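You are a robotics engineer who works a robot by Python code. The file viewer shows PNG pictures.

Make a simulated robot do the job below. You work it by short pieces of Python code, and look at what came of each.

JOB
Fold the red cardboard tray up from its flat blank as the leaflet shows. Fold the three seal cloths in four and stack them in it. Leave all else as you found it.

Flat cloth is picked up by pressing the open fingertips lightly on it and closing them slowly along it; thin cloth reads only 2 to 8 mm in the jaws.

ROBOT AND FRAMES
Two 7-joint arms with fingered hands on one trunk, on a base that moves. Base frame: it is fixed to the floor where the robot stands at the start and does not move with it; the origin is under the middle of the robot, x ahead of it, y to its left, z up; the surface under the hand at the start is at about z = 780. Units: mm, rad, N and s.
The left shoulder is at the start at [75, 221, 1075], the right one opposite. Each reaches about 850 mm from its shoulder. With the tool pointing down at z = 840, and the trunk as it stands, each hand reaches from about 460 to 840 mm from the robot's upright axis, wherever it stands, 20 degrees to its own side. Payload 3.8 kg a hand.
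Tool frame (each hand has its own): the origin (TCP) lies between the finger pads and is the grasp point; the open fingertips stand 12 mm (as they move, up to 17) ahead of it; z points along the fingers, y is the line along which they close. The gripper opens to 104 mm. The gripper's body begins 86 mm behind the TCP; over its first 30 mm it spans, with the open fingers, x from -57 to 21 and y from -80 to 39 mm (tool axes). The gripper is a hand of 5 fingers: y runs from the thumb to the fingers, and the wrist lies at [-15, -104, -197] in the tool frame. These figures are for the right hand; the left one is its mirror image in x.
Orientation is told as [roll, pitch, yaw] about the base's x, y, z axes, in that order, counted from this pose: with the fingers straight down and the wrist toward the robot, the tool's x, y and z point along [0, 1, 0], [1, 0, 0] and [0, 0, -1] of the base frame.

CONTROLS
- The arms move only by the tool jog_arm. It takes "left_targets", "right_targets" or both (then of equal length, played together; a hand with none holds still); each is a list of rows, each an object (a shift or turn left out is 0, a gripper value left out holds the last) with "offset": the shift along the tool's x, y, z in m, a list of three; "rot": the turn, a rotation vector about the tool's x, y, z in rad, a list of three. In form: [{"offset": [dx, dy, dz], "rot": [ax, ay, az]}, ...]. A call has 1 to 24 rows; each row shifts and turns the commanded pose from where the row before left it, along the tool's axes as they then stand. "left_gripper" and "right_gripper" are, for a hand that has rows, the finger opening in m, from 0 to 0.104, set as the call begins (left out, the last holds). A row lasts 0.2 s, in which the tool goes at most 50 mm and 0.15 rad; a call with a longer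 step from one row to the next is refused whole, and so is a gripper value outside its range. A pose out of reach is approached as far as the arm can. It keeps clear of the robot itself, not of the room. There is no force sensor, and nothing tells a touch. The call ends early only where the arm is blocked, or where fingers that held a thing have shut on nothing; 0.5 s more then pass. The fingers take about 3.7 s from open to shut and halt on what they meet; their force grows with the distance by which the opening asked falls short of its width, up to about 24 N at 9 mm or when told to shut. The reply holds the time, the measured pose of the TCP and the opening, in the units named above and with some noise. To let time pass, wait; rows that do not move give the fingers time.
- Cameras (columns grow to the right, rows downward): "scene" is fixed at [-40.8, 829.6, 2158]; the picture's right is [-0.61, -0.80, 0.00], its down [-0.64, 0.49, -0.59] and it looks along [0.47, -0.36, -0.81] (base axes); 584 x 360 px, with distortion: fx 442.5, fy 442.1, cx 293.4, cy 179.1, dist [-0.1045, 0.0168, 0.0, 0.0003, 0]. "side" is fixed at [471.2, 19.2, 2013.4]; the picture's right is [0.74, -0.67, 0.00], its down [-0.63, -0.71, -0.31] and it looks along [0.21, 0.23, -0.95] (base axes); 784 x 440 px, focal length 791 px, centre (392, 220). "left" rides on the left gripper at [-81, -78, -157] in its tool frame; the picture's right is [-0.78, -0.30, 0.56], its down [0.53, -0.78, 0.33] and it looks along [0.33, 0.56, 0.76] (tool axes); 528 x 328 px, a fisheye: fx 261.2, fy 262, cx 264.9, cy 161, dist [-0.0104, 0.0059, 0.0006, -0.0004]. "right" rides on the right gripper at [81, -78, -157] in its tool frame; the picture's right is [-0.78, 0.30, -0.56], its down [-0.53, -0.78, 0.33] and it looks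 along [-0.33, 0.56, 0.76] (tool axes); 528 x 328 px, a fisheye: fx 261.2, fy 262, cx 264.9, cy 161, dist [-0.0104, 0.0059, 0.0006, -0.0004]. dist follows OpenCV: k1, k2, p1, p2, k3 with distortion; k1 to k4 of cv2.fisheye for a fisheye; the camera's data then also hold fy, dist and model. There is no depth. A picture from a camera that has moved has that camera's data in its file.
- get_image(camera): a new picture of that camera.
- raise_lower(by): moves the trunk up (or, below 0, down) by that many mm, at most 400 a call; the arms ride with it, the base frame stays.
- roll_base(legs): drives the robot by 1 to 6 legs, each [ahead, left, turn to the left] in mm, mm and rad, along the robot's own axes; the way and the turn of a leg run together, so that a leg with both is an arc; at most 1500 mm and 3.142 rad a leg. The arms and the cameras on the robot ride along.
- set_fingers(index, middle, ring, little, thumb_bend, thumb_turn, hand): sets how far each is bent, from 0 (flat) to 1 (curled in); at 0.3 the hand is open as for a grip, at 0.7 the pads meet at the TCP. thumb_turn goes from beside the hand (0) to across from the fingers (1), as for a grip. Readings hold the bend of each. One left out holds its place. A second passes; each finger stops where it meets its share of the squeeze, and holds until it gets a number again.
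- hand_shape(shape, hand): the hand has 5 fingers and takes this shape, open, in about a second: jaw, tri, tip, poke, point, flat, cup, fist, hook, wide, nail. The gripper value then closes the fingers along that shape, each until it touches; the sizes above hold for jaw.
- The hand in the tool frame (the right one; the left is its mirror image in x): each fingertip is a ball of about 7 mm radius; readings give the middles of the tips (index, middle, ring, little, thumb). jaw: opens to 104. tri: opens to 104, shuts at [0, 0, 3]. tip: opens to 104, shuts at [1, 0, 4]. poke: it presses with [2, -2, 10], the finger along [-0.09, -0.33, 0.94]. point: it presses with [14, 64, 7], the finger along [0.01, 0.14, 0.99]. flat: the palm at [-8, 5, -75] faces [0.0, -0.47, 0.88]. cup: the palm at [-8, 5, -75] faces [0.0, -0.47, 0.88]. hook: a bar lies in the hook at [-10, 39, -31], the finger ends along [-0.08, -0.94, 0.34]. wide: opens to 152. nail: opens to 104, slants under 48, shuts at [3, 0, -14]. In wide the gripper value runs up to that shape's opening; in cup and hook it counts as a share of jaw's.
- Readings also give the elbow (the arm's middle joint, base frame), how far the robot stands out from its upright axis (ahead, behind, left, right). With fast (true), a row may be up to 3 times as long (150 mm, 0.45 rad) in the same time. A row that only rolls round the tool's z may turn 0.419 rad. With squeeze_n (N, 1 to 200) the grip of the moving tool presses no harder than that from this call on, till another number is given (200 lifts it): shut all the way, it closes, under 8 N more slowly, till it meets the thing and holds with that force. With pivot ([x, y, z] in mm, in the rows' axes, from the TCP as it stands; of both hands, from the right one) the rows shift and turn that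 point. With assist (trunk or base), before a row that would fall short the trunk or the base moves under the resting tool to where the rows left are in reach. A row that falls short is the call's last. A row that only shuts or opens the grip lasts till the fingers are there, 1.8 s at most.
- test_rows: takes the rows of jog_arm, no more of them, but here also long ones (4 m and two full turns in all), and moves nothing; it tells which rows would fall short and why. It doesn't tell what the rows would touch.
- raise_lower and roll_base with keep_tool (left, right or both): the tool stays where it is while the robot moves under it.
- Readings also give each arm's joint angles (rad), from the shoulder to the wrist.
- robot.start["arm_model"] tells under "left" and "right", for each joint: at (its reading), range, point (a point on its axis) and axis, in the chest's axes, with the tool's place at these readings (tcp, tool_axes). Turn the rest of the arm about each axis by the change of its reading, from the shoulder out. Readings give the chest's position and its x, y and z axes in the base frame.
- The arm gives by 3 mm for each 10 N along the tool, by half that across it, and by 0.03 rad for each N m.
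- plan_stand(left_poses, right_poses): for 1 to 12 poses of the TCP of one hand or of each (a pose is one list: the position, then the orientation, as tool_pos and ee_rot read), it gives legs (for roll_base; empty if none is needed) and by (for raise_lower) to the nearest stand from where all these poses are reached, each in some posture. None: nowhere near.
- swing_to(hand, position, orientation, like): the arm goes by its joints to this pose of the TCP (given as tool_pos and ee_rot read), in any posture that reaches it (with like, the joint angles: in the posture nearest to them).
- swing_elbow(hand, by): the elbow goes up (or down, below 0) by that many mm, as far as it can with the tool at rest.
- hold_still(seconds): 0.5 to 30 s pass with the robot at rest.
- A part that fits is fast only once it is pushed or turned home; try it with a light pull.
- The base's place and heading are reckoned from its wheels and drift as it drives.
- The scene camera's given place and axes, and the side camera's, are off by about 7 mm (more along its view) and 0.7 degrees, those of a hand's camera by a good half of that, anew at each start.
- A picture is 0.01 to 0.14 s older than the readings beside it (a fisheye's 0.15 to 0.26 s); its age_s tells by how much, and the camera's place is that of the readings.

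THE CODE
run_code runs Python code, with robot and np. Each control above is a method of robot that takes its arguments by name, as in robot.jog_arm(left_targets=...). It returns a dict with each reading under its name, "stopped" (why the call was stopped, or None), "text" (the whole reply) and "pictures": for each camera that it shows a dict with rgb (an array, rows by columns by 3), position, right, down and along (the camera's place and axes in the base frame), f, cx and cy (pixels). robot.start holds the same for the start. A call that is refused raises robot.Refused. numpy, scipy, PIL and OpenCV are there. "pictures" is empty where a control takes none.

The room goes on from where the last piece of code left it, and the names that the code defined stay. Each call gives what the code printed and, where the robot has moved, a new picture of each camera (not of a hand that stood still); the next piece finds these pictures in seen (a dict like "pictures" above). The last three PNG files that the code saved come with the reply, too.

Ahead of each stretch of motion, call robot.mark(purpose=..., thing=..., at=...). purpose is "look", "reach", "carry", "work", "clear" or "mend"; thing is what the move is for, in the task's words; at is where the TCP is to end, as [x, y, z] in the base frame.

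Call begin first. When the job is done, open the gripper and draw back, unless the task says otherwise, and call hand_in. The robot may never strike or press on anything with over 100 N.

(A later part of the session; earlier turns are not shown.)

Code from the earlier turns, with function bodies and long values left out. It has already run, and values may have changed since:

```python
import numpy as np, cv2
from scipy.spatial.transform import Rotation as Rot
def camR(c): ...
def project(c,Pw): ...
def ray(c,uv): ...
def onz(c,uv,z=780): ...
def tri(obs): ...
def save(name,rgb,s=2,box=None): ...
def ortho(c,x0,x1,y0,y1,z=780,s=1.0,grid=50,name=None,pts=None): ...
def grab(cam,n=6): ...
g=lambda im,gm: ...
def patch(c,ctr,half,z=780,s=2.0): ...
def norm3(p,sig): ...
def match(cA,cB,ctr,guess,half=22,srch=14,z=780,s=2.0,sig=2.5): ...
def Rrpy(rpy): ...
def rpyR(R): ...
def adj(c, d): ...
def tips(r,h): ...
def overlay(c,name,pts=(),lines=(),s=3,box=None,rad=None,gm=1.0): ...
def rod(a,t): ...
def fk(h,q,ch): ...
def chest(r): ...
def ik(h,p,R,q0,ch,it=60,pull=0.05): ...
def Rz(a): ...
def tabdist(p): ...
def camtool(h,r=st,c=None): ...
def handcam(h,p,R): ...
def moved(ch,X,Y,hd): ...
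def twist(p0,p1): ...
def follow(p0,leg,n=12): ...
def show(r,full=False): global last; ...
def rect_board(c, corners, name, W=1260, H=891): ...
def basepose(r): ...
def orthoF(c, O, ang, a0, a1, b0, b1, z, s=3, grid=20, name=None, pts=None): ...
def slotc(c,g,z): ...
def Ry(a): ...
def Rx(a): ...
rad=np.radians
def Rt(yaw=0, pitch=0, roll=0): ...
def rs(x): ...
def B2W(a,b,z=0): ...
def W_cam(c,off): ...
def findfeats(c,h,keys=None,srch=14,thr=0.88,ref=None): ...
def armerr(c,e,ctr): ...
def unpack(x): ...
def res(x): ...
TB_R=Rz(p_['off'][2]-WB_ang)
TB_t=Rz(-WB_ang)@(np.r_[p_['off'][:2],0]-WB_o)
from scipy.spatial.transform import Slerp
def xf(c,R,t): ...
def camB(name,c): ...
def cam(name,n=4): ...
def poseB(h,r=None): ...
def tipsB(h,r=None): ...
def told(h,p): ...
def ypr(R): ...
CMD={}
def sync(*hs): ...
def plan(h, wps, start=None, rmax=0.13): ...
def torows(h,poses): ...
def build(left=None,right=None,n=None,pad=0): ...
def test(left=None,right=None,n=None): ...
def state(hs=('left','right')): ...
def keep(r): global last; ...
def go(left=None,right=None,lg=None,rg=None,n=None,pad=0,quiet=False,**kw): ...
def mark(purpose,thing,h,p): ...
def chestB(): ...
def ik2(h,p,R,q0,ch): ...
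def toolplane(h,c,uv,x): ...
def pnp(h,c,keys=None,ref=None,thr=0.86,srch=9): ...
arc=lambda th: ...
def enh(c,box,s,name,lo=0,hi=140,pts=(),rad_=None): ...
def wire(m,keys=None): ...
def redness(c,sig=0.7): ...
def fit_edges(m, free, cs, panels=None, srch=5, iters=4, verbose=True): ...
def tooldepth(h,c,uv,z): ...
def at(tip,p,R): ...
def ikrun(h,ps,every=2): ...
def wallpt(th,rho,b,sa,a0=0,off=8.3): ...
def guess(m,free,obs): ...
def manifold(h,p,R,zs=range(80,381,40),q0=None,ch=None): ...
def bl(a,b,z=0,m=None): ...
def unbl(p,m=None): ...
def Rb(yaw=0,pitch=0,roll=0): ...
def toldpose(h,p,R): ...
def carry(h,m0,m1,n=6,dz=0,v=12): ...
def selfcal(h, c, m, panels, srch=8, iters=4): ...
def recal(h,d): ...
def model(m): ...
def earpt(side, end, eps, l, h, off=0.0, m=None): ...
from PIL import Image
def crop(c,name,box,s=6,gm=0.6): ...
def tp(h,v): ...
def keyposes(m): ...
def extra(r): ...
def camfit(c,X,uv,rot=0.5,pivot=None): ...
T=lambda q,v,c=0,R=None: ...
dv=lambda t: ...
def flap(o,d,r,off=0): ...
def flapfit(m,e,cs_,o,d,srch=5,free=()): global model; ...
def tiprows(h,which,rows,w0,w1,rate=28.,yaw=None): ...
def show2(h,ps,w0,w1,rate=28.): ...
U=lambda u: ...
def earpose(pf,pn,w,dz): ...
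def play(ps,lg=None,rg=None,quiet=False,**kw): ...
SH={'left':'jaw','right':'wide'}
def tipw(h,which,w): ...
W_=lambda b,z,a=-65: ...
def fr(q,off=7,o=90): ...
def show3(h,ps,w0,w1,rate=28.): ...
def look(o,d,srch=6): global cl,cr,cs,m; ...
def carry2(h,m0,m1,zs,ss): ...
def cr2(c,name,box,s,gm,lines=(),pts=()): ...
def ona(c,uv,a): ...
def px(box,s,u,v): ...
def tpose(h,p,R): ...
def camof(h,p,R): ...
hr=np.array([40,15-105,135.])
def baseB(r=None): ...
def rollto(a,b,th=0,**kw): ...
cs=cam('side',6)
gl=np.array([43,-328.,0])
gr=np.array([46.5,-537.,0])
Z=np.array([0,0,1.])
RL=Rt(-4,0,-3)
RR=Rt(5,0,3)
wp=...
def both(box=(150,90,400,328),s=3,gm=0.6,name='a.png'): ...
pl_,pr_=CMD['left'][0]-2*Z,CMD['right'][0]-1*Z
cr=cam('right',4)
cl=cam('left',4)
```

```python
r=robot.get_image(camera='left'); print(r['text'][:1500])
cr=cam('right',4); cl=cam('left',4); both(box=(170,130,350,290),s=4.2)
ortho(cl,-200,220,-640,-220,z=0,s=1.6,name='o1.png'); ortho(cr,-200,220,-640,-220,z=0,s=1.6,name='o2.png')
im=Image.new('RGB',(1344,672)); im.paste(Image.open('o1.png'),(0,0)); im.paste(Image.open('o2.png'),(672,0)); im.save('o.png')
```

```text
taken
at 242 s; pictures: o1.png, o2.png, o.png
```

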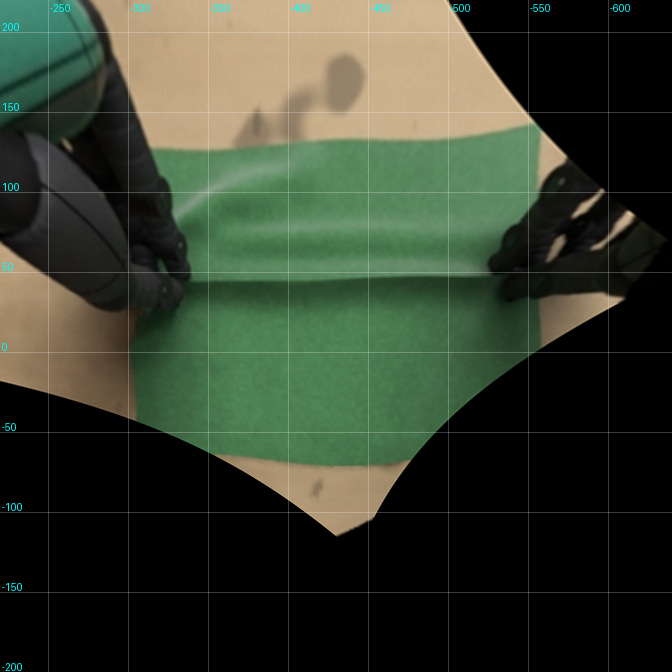

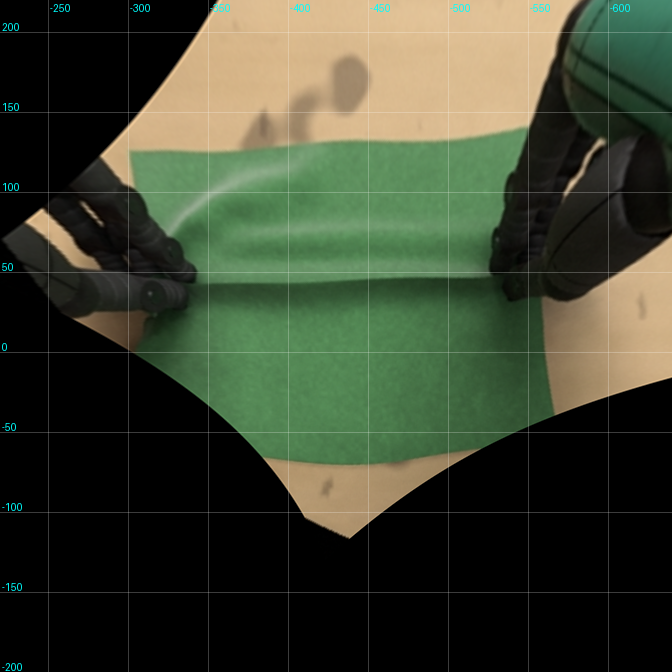

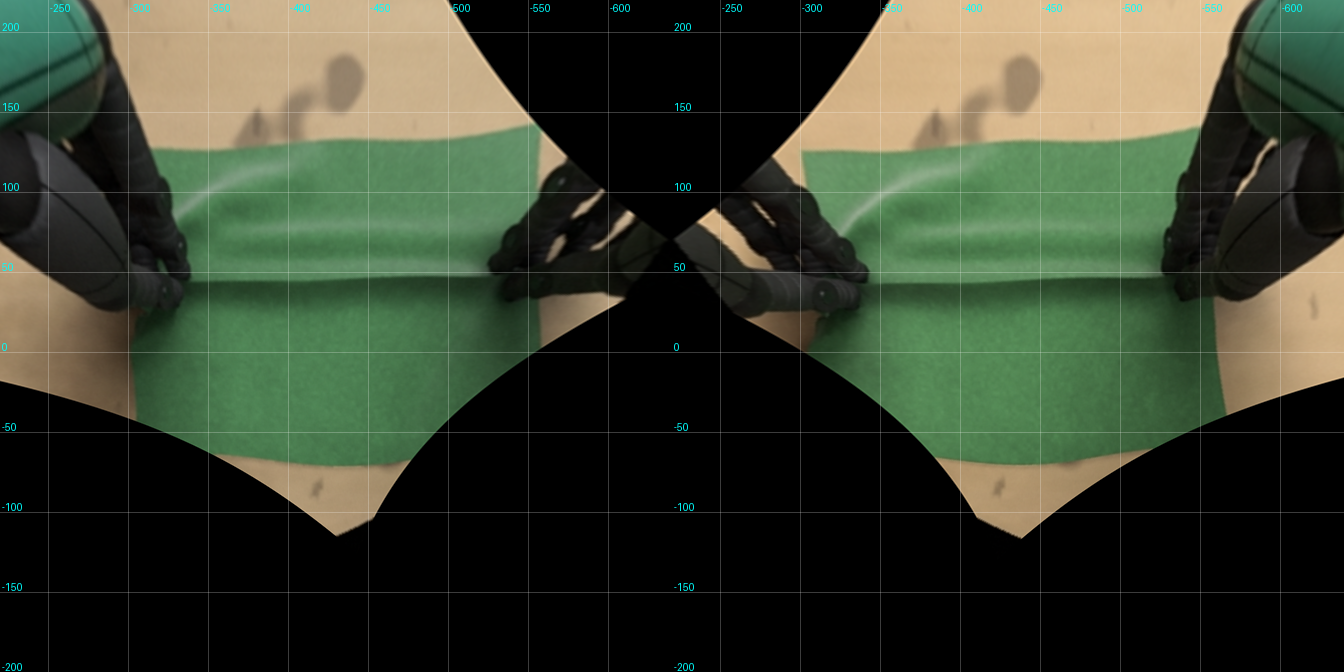

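```python
def off(h,d): return CMD[h][0]+np.array(d,float)
wp={h:[(off(h,[0,0,22]),None,8,8),(off(h,[10,0,90]),None,17,20),(off(h,[60,0,150]),None,18)] for h in('left','right')}
mark('work','green seal cloth',h='right',p=wp['right'][-1][0])
r=go(**wp,pad=3)
cr=cam('right',3); cl=cam('left',3); csc=cam('scene',4); cs=cam('side',3)
both(box=(0,0,400,328),s=2); crop(csc,'sc.png',(290,60,440,190),7,0.8)
```

```text
left p [ 102.7 -327.5  159.5] ypr [-4.1 -0.1 -3.1] err [-0.3  0.5  0.5] [-0.1 -0.1 -0.1] w 0.0 q [ 1.34  0.36 -0.7   1.48  0.62 -1.59  0.58]
   tips [[106.4, -333.8, 154.4], [102.5, -316.1, 156.7], [103.1, -300.0, 157.7], [147.3, -287.5, 168.7], [94.1, -329.6, 156.8]]
right p [ 106.  -536.   160.3] ypr [5.  0.1 3.2] err [-0.5  1.   0.3] [ 0.2  0.1 -0. ] w 0.0 q [ 1.47  0.44 -0.87  1.41  0.8  -1.48  0.62]
   tips [[109.6, -529.7, 155.9], [112.6, -545.6, 155.2], [108.5, -563.2, 158.2], [111.5, -580.5, 170.7], [98.0, -538.4, 156.9]]
at 247 s; pictures: scene, right, left, side, a.png, sc.png
```

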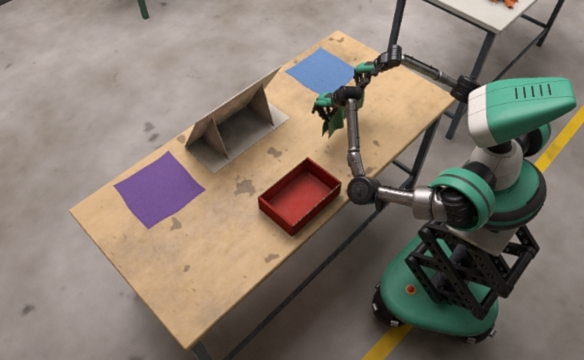

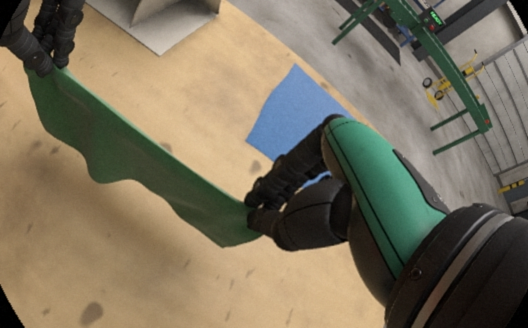

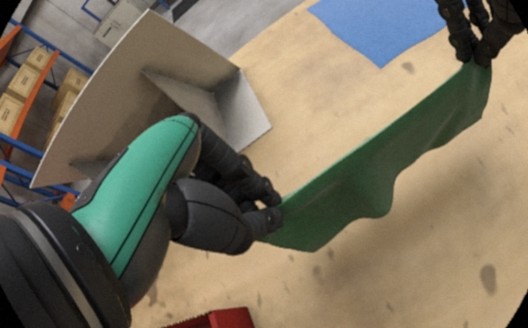

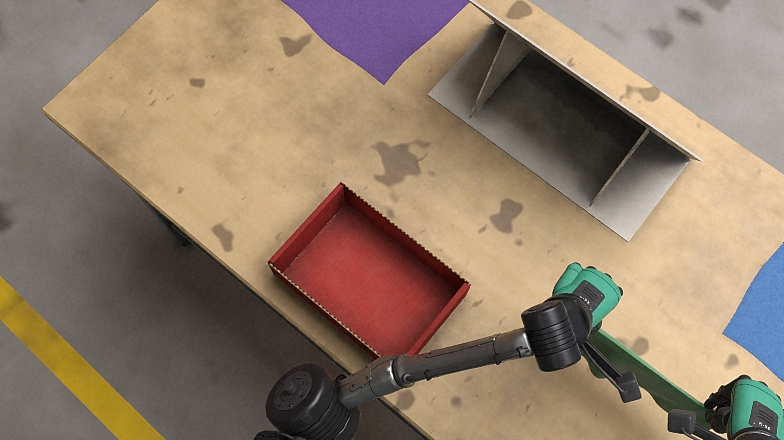

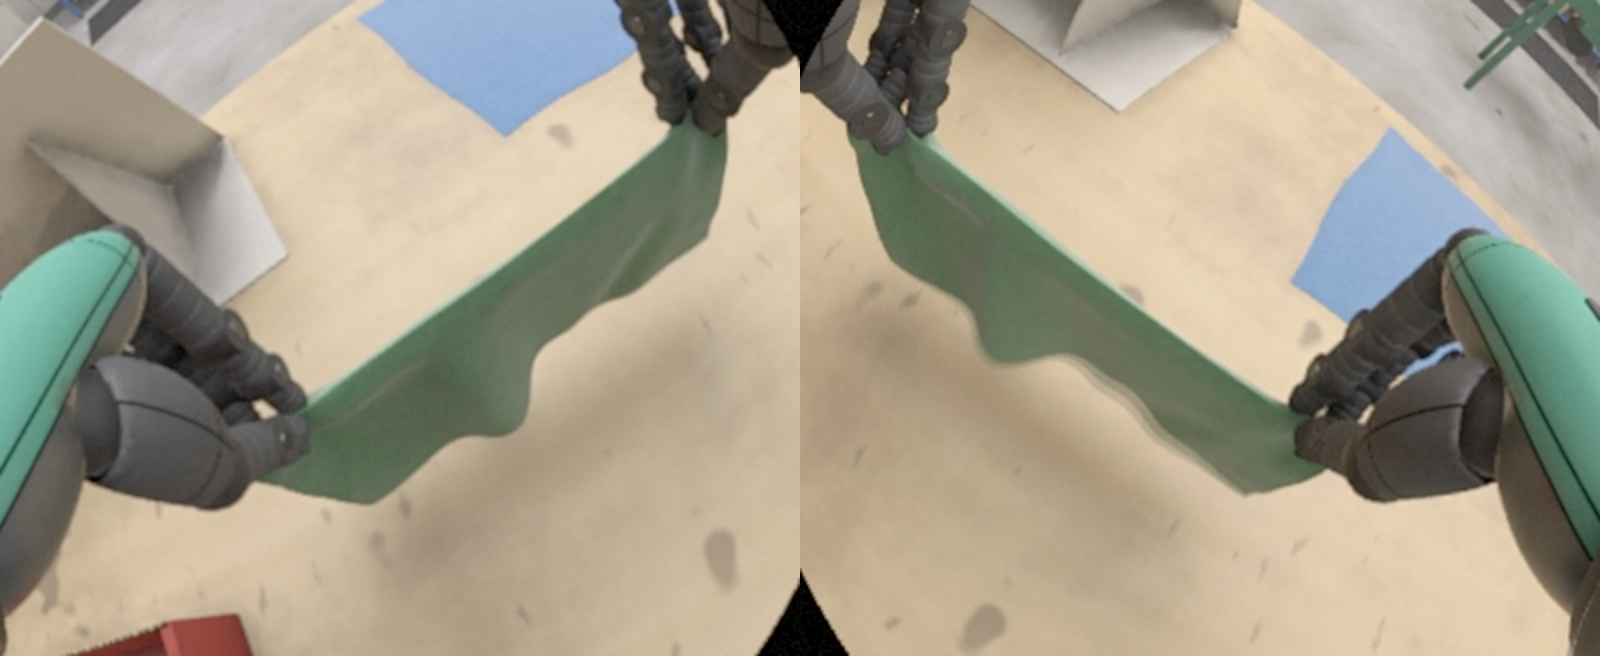

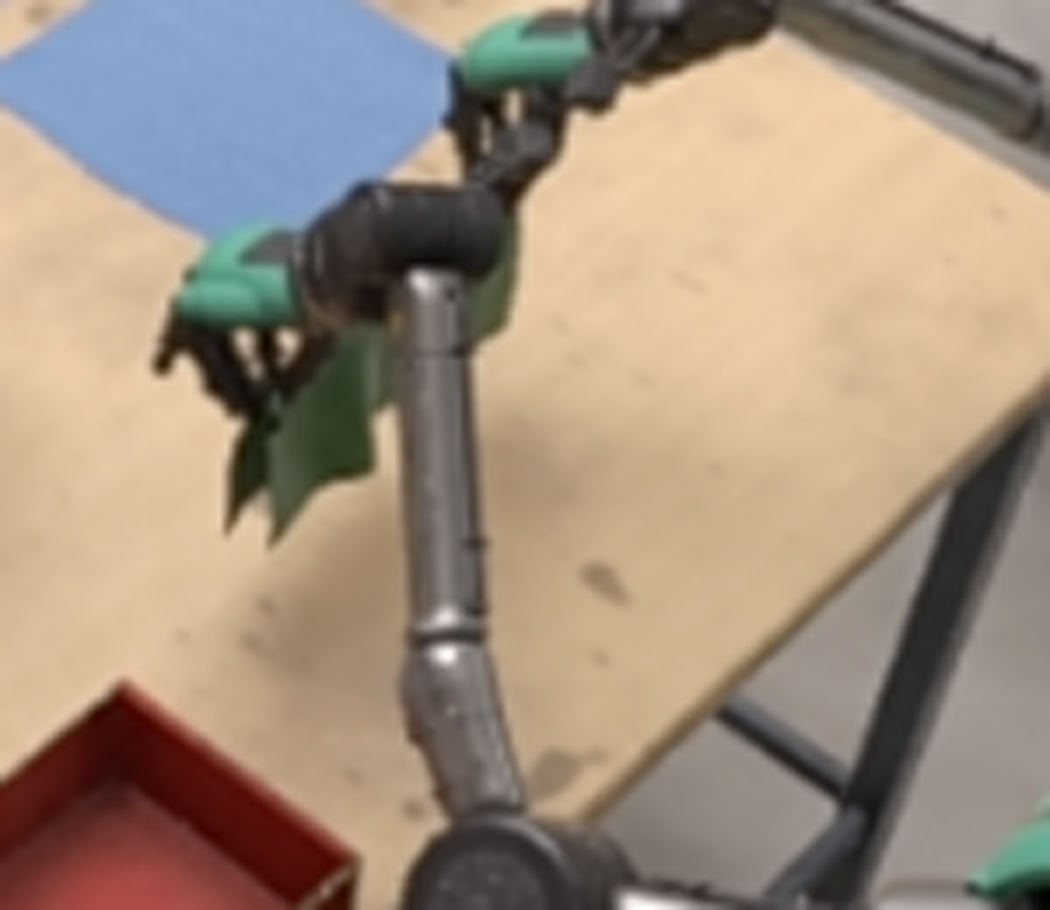

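```python
def Rc(h,pit,yaw=0): return Rt(yaw+(-4.5 if h=='left' else 4.5),pit,-3 if h=='left' else 3)
wp={}
for h in('left','right'):
    b=CMD[h][0][1]; da=0 if h=='left' else 1
    wp[h]=[(np.array([88+da,b,122]),Rc(h,-4),14,15),(np.array([35+da,b,60]),Rc(h,-14),14,20),(np.array([-20+da,b,26]),Rc(h,-22),13,15),(np.array([-55+da,b,17]),Rc(h,-25),9)]
test(**wp)
mark('work','green seal cloth',h='right',p=wp['right'][-1][0])
r=go(**wp,pad=2)
cr=cam('right',3); cl=cam('left',3); csc=cam('scene',4); cs=cam('side',3)
both(box=(0,0,400,328),s=2); 
def ort2(a0,a1,b0,b1,s=1.6,z=2,name='o.png',cams=None):
    ims=[]
    for c in (cams or (cl,cr)): ortho(c,a0,a1,b0,b1,z=z,s=s,name='/tmp/_o.png'); ims.append(Image.open('/tmp/_o.png').copy())
    im=Image.new('RGB',(sum(i.width for i in ims),ims[0].height))
    for k,i in enumerate(ims): im.paste(i,(k*i.width,0))
    im.save(name)
ort2(-150,170,-620,-240,s=2); print(last['left_elbow'],last['right_elbow'])
```

```text
18 rows: every row is in reach
left fingertips at the last pose, as now bent (base frame): [[696.0, -52.0, 794.0], [689.0, -35.0, 794.0], [687.0, -19.0, 795.0], [719.0, 1.0, 823.0], [683.0, -49.0, 790.0]]
right fingertips at the last pose, as now bent (base frame): [[738.0, -236.0, 797.0], [745.0, -251.0, 797.0], [742.0, -269.0, 797.0], [743.0, -286.0, 809.0], [729.0, -247.0, 793.0]]
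left p [ -56.2 -327.2   17.6] ypr [ -4.4 -25.2  -3.1] err [-1.2  0.8  0.6] [-0.1 -0.2  0. ] w 0.0 q [ 0.55  0.8  -0.83  2.32 -0.11 -1.19  1.1 ]
   tips [[-49.7, -334.0, 16.7], [-55.0, -315.9, 14.6], [-54.7, -299.8, 15.3], [-19.2, -286.9, 43.5], [-62.0, -328.8, 11.4]]
right p [ -54.8 -536.5   17.3] ypr [  4.5 -24.9   3.2] err [-0.8  0.5  0.3] [0.2 0.1 0.1] w 0.0 q [ 0.78  0.92 -1.02  2.3  -0.04 -1.17  1.25]
   tips [[-49.6, -530.1, 15.0], [-46.6, -546.0, 15.1], [-51.6, -563.6, 15.5], [-54.2, -581.4, 27.5], [-60.5, -538.7, 10.8]]
[297.2, 207.0, 872.0] [473.0, -628.1, 912.9]
at 251 s; pictures: scene, right, left, side, a.png, _o.png, o.png
```

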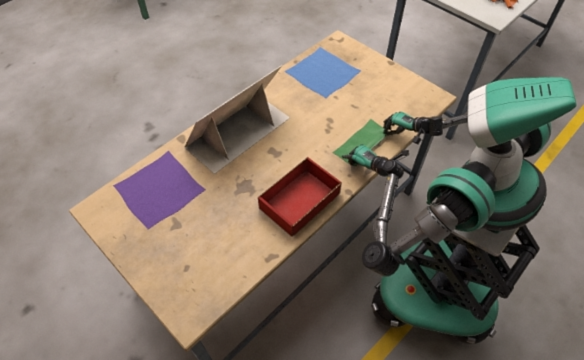

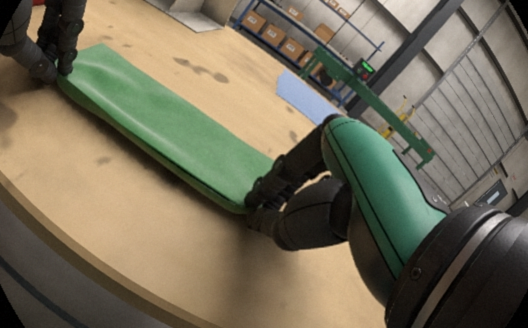

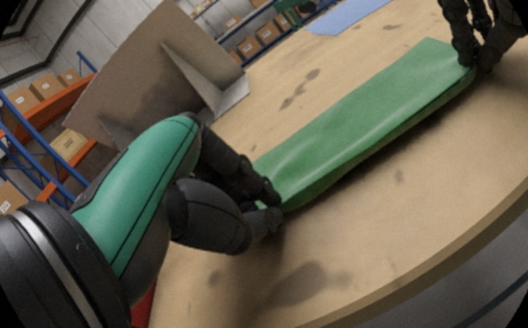

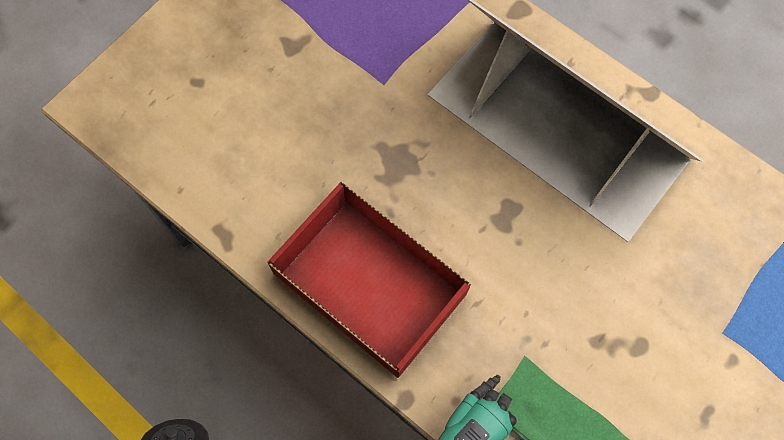

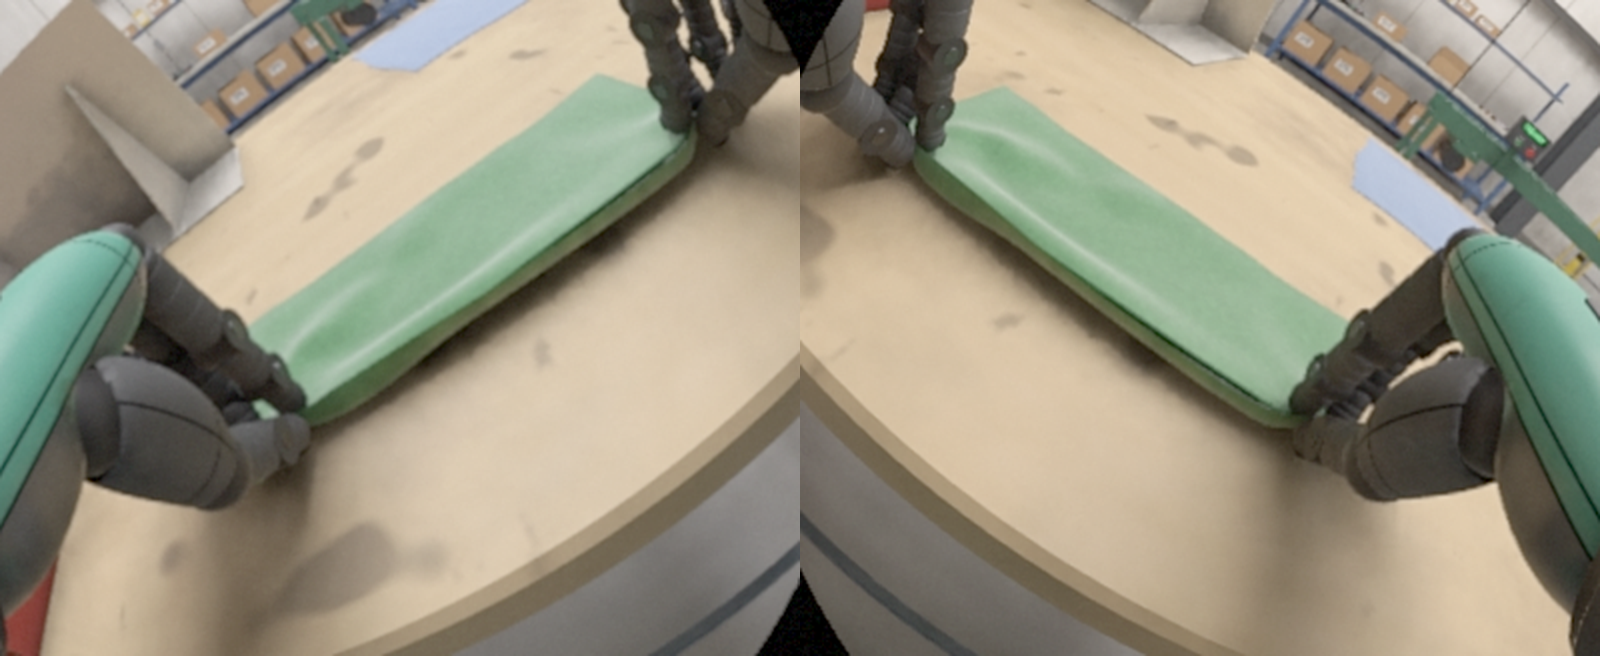

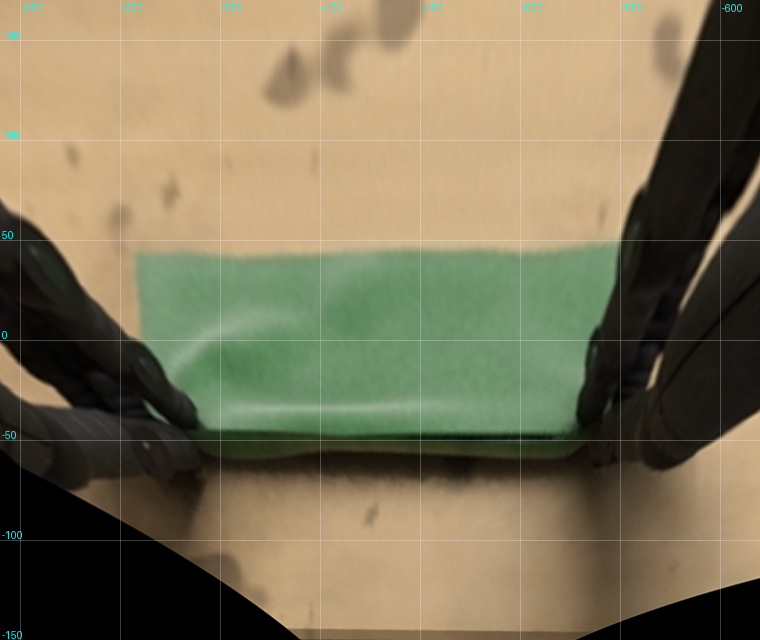

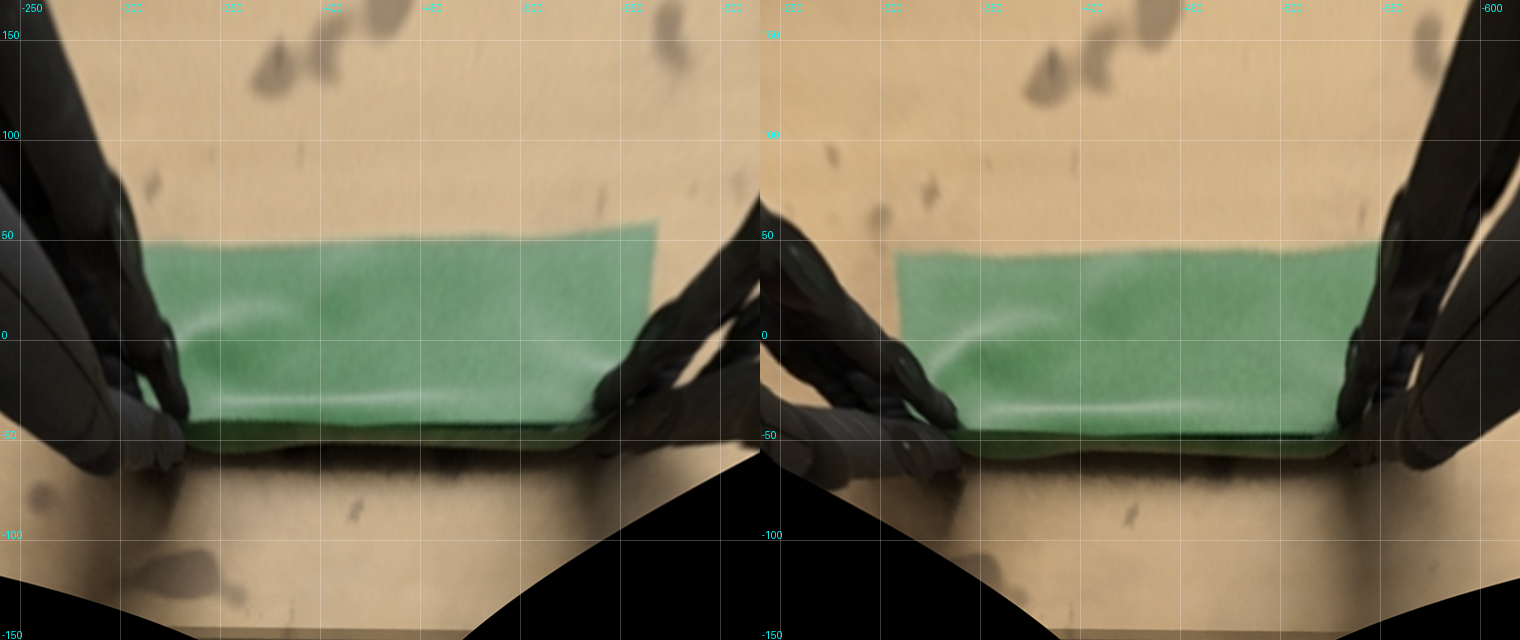

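```python
wp={}
for h,sg in(('left',1),('right',-1)):
    wp[h]=[(off(h,[-3,0,3]),None,1.5),(off(h,[-12,0,10]),Rc(h,-22),4),(off(h,[-15,5*sg,35]),Rc(h,-14),10,10),(off(h,[10,15*sg,85]),Rc(h,0,-15*sg),16)]
mark('clear','green seal cloth',h='right',p=wp['right'][-1][0])
r=go(**wp,lg=50,rg=50,pad=1)
cr=cam('right',3); cl=cam('left',3); csc=cam('scene',4); cs=cam('side',3)
both(box=(0,0,400,328),s=2); ort2(-150,170,-620,-240,s=2); ortho(cs,-150,170,-620,-240,z=2,s=2,name='s.png')
```

```text
left p [ -44.9 -312.   102.6] ypr [-19.7  -0.2  -2.9] err [0.1 1.  0.6] [ 0.  -0.2 -0.2] w 50.7 q [ 0.97  0.72 -0.63  2.13  0.82 -1.55  0.59]
   tips [[-17.1, -328.5, 98.8], [-11.7, -312.2, 98.1], [-4.2, -296.8, 100.2], [1.2, -283.3, 111.8], [-76.9, -300.3, 99.3]]
right p [ -45.1 -551.   102.5] ypr [19.7  0.   3.2] err [-1.1  1.   0.5] [0.2 0.1 0.2] w 49.6 q [ 1.16  0.86 -0.84  2.09  0.96 -1.4   0.66]
   tips [[-16.7, -533.9, 98.9], [-11.9, -549.7, 97.5], [-5.6, -566.7, 100.8], [2.1, -579.6, 111.1], [-76.5, -562.0, 99.5]]
at 254 s; pictures: scene, right, left, side, _o.png, o.png, s.png
```

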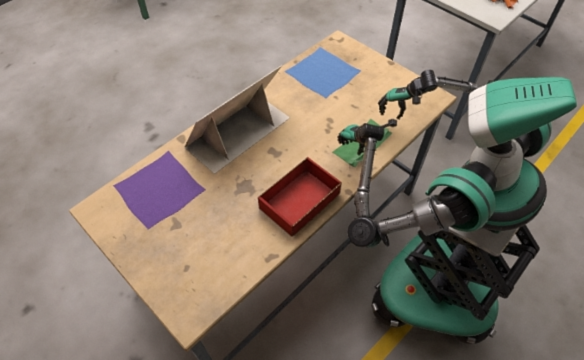

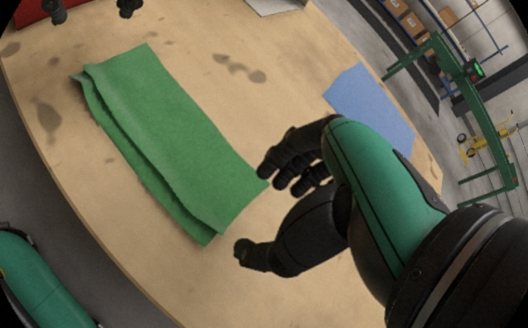

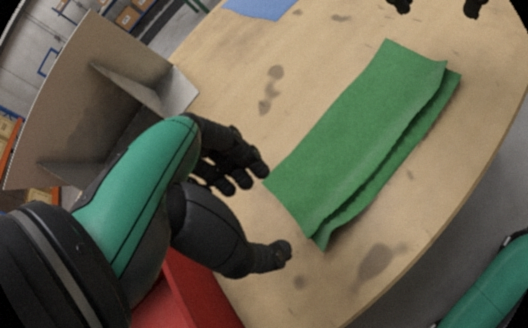

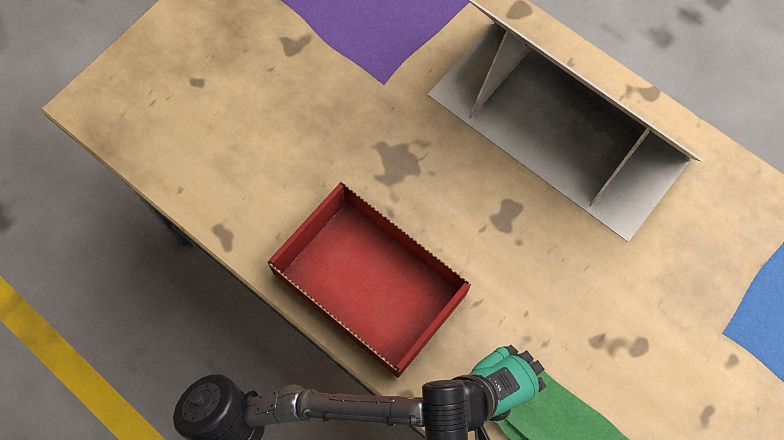

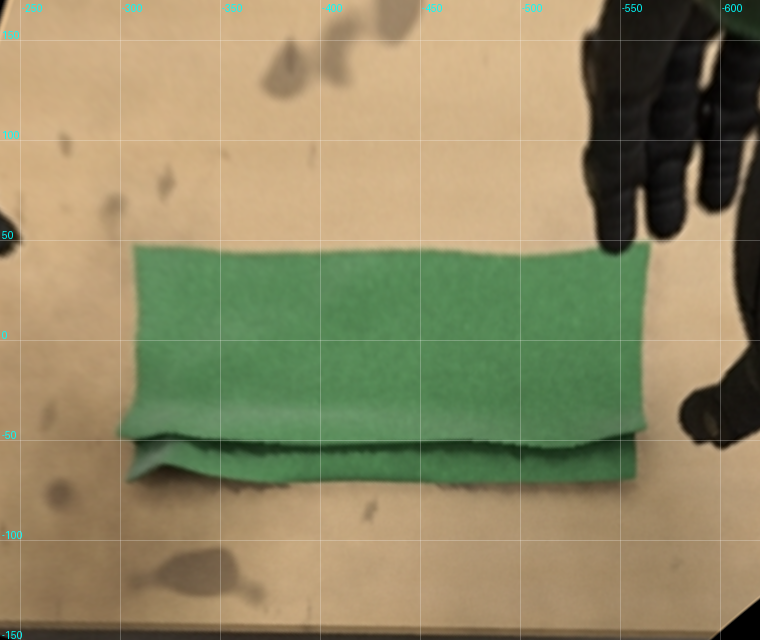

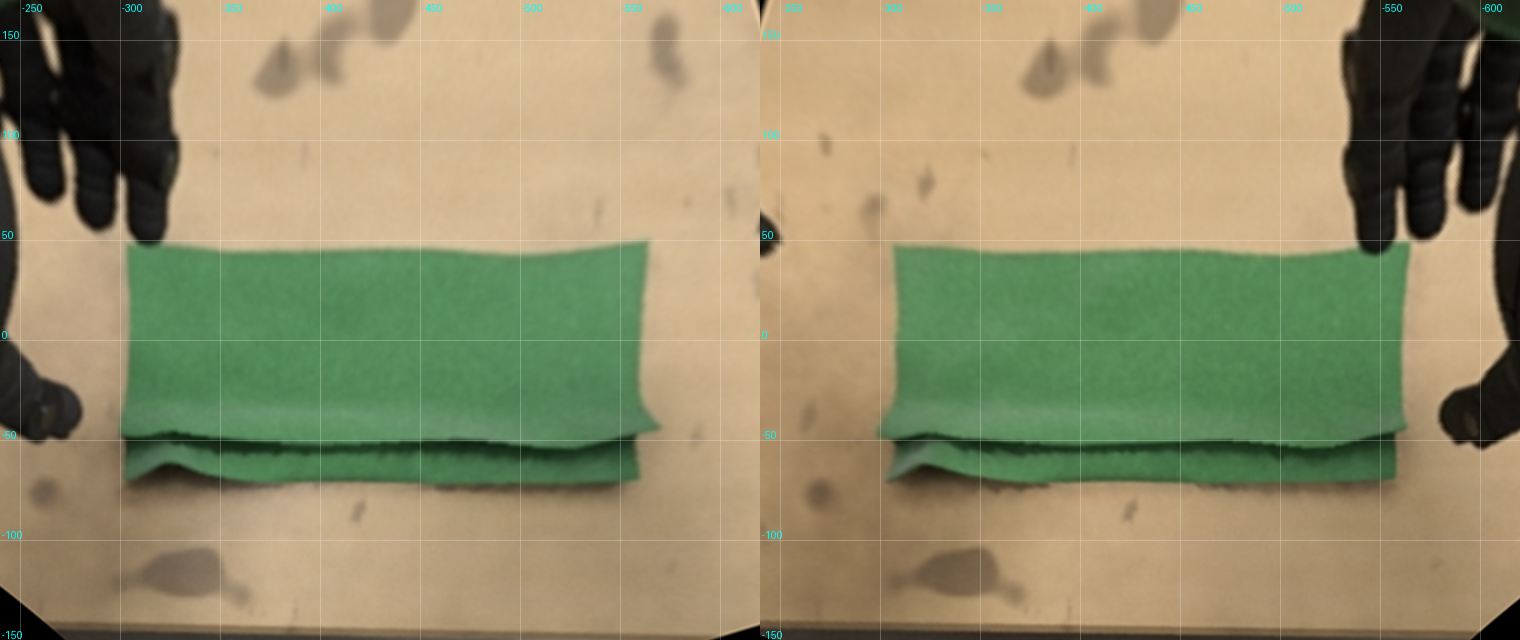

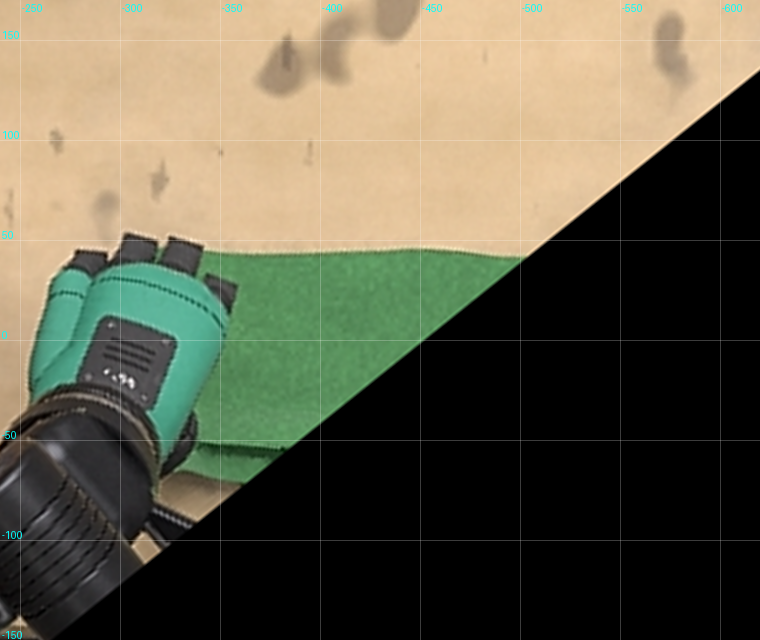

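```python
cr=cam('right',24); cl=cam('left',24)
def stretch(img,lo=2,hi=98,mask=None):
    g=img.astype(np.float32).sum(2); mk=(img[...,1].astype(int)-img[...,0]>20) if mask is None else mask
    a,b=np.percentile(g[mk],[lo,hi]); return (np.clip((g-a)/(b-a),0,1)*255).astype(np.uint8)
ims=[stretch(ortho(c,-100,70,-590,-280,z=3,s=2.6),25,99) for c in(cl,cr)]
Image.fromarray(np.hstack(ims)).save('o.png')
crop(cr,'r.png',(55,30,285,255),4.5,0.7); crop(cl,'l.png',(245,30,475,255),4.5,0.7)
```

```text
at 254 s; pictures: o.png, r.png, l.png
```

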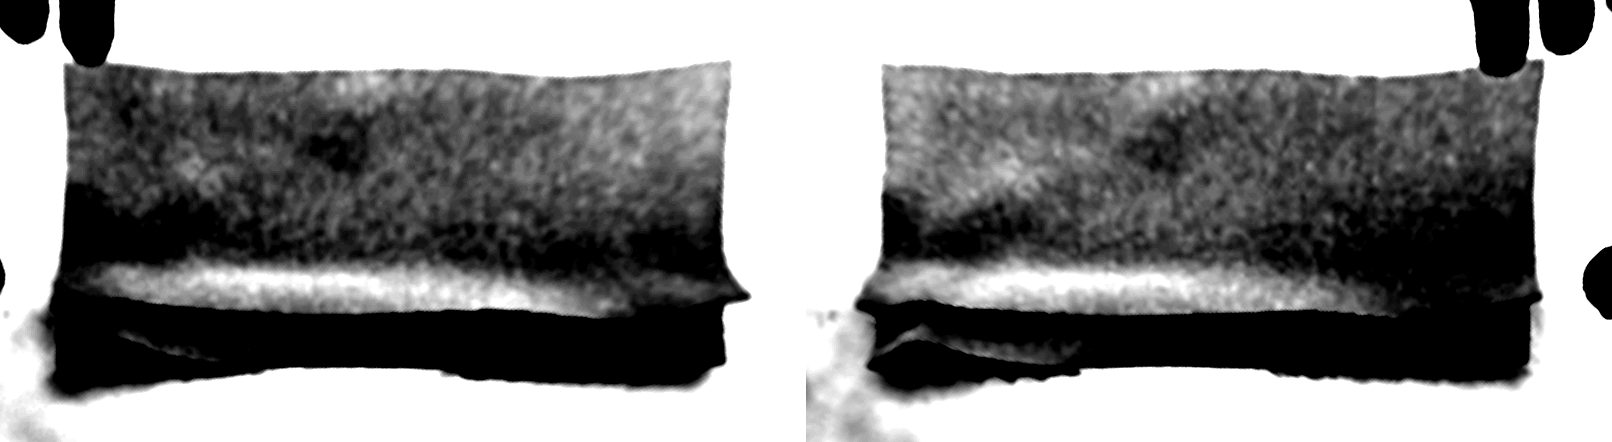

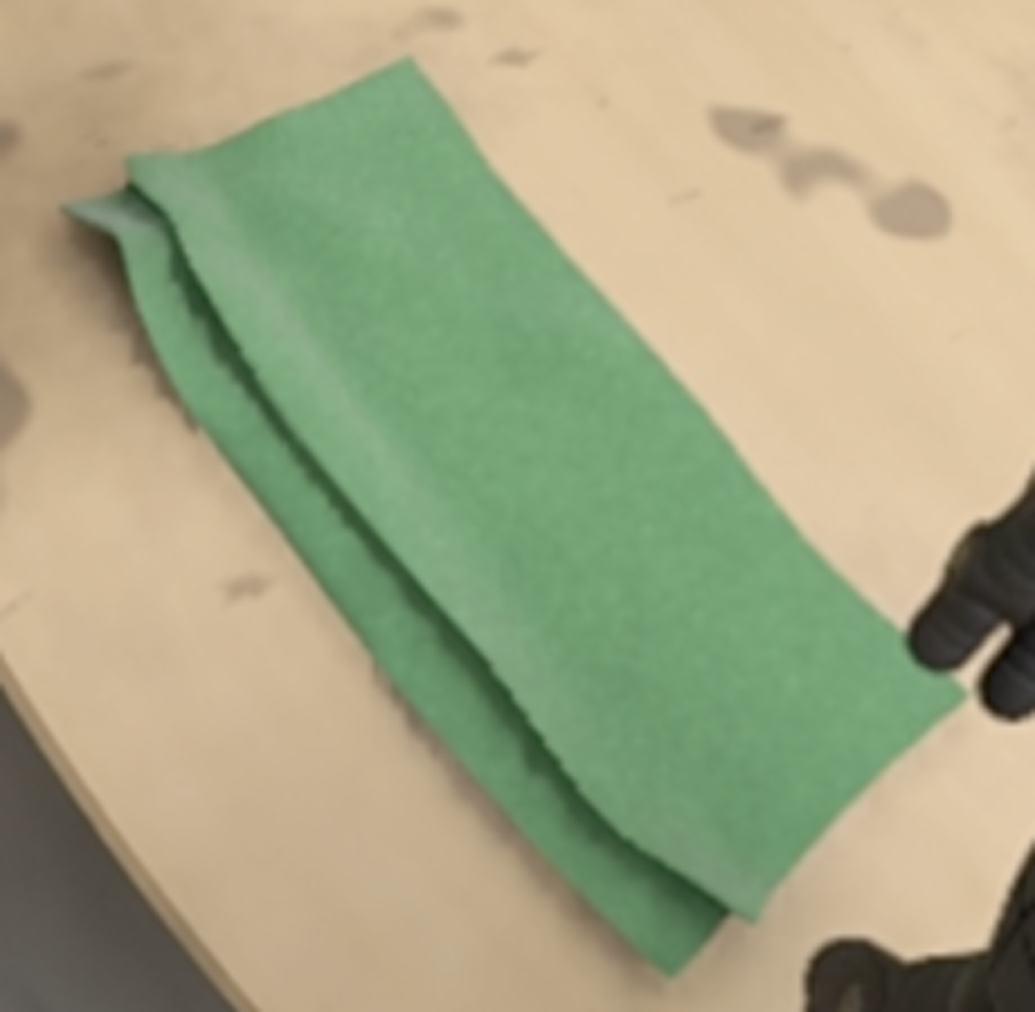

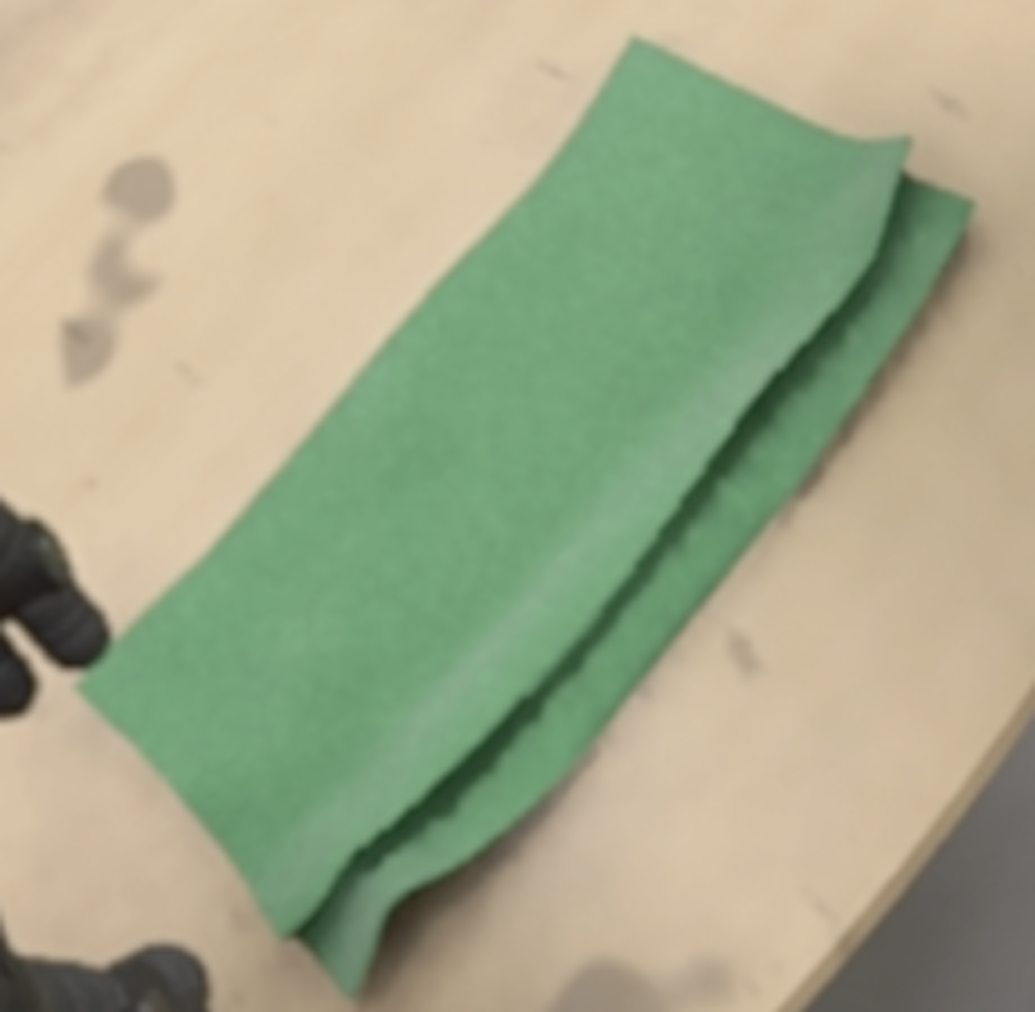

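```python
def probe(pl,Rl,pr,Rr,n=12,via=None,show=True):
    def seq(h,p,R):
        p0,R0_=CMD[h]; sl=Slerp([0,1],Rot.from_matrix([R0_,R])); return [(p0+(np.array(p,float)-p0)*s,sl([min(1,s*1.6)]).as_matrix()[0]) for s in np.linspace(0,1,n+1)[1:]]
    r=robot.test_rows(left_targets=torows('left',seq('left',pl,Rl)),right_targets=torows('right',seq('right',pr,Rr)))
    t=' | '.join(l for l in r['text'].split('\n') if 'fingertips' not in l)
    return t[:420]
for s_ in(100,88,75,50):
    print(s_,'Lnear',probe([-10-s_/2,-432,40],Rt(-90),[-10+s_/2,-432,40],Rt(90)))
    print(s_,'Rnear',probe([-10+s_/2,-432,40],Rt(-90),[-10-s_/2,-432,40],Rt(90)))
for d in(800,830,860,900): print(d,probe([-564+d,-325,12],Rc('left',0),[-564+d,-535,12],Rc('right',0)))
```

```text
100 Lnear every row is in reach
100 Rnear every row is in reach
88 Lnear every row is in reach
88 Rnear every row is in reach
75 Lnear every row is in reach
75 Rnear every row is in reach
50 Lnear every row is in reach
50 Rnear every row is in reach
800 left hand would fall short: row 12 (row 12: the arm is stretched; short by 9.0 mm and 0.0 rad; the last pose is in reach with the trunk moved by -150.0 mm; with assist the robot looks for a place from which the rows are in reach) | right hand would fall short: row 12 (row 12: the arm is stretched; short by 18.0 mm and 0.0 rad; the last pose is in reach with the trunk moved by -150.0 mm; with assist the robot looks fo
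830 left hand would fall short: row 11, 12 (row 11: the arm is stretched; short by 12.0 mm and 0.0 rad; the last pose is in reach with the trunk moved by -100.0 mm; with assist the robot looks for a place from which the rows are in reach) | right hand would fall short: row 11, 12 (row 11: the arm is stretched; short by 21.0 mm and 0.0 rad; the last pose is in reach with the trunk moved by -100.0 mm; with assist the robot
860 left hand would fall short: row 10, 11, 12 (row 10: the arm is stretched; short by 10.0 mm and 0.0 rad; the last pose is in reach with the trunk moved by -150.0 mm; with assist the robot looks for a place from which the rows are in reach) | right hand would fall short: row 10, 11, 12 (row 10: the arm is stretched; short by 19.0 mm and 0.0 rad; no clear posture reaches the last pose from here; it does with the base 10
900 left hand would fall short: row 9, 10, 11, 12 (row 9: the arm is stretched; short by 11.0 mm and 0.0 rad; no clear posture reaches the last pose from here; it does with the base 100.0 mm ahead and 0.0 to the left and the trunk moved by -150.0; with assist the robot looks for a place from which the rows are in reach) | right hand would fall short: row 9, 10, 11, 12 (row 9: the arm is stretched; short by 19.0 mm and 0.
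at 254 s; pictures: scene, side
```

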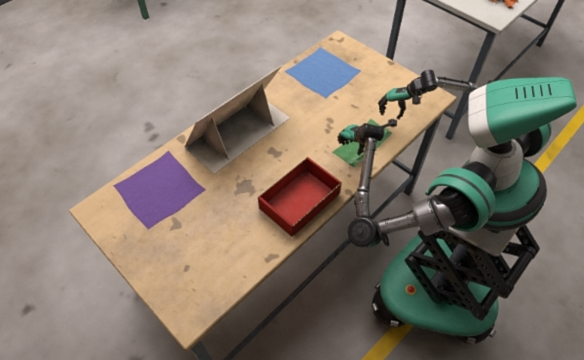

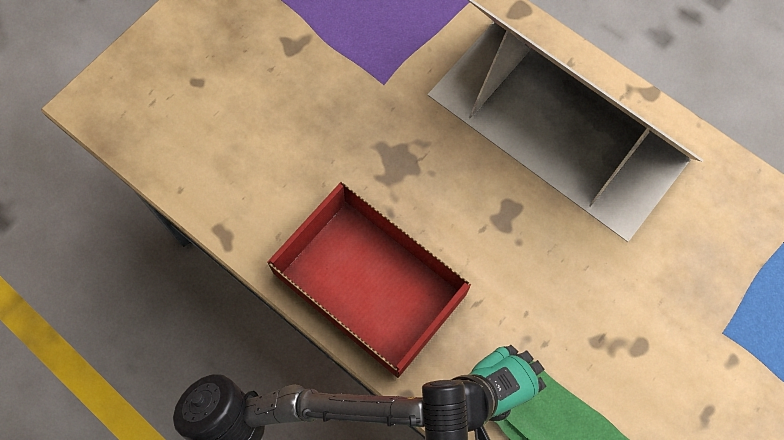

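```python
def Rs(h,pit=0,dy=0,roll=0): return Rt((-90 if h=='left' else 90)+dy,pit,roll)
gl=np.array([35,-328.,0]); gr=np.array([37,-540.,0]); G={'left':gl,'right':gr}
wp={h:[(G[h]+[-8,0,48],Rs(h),16,12),(G[h]+20*Z,Rs(h),10),(G[h]+9.5*Z,Rs(h),4)] for h in G}
test(**wp)
mark('mend','green seal cloth',h='right',p=wp['right'][-1][0])
go(**wp,lg=30,rg=30,pad=2)
cr=cam('right',4); cl=cam('left',4); both(box=(100,60,380,300),s=2.8); ort2(-120,120,-620,-240,s=2)
```

```text
16 rows: every row is in reach
left fingertips at the last pose, as now bent (base frame): [[778.0, -63.0, 785.0], [795.0, -60.0, 785.0], [812.0, -58.0, 788.0], [826.0, -56.0, 801.0], [773.0, 3.0, 786.0]]
right fingertips at the last pose, as now bent (base frame): [[813.0, -200.0, 788.0], [830.0, -197.0, 788.0], [847.0, -194.0, 792.0], [860.0, -189.0, 804.0], [831.0, -263.0, 789.0]]
left p [  35.3 -327.4   11.1] ypr [-89.9  -0.3   0.1] err [0.3 0.6 1.6] [-0.3 -0.1  0.1] w 31.3 q [ 1.18  0.43 -0.73  1.21  1.42 -1.49 -1.07]
   tips [[30.0, -348.5, 8.3], [46.6, -349.6, 7.5], [63.0, -350.4, 10.9], [77.1, -351.2, 23.4], [34.9, -304.6, 7.8]]
right p [  36.8 -538.9   13.2] ypr [90.1 -0.4  0.1] err [-0.2  1.1  3.7] [0.4 0.1 0.1] w 29.6 q [ 1.3   0.48 -0.92  1.13  1.58 -1.42 -1.12]
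   tips [[30.0, -518.1, 9.8], [47.1, -516.9, 9.7], [63.8, -515.8, 13.2], [80.0, -514.3, 26.1], [36.2, -562.1, 9.8]]
at 258 s; pictures: scene, right, left, side, a.png, _o.png, o.png
```

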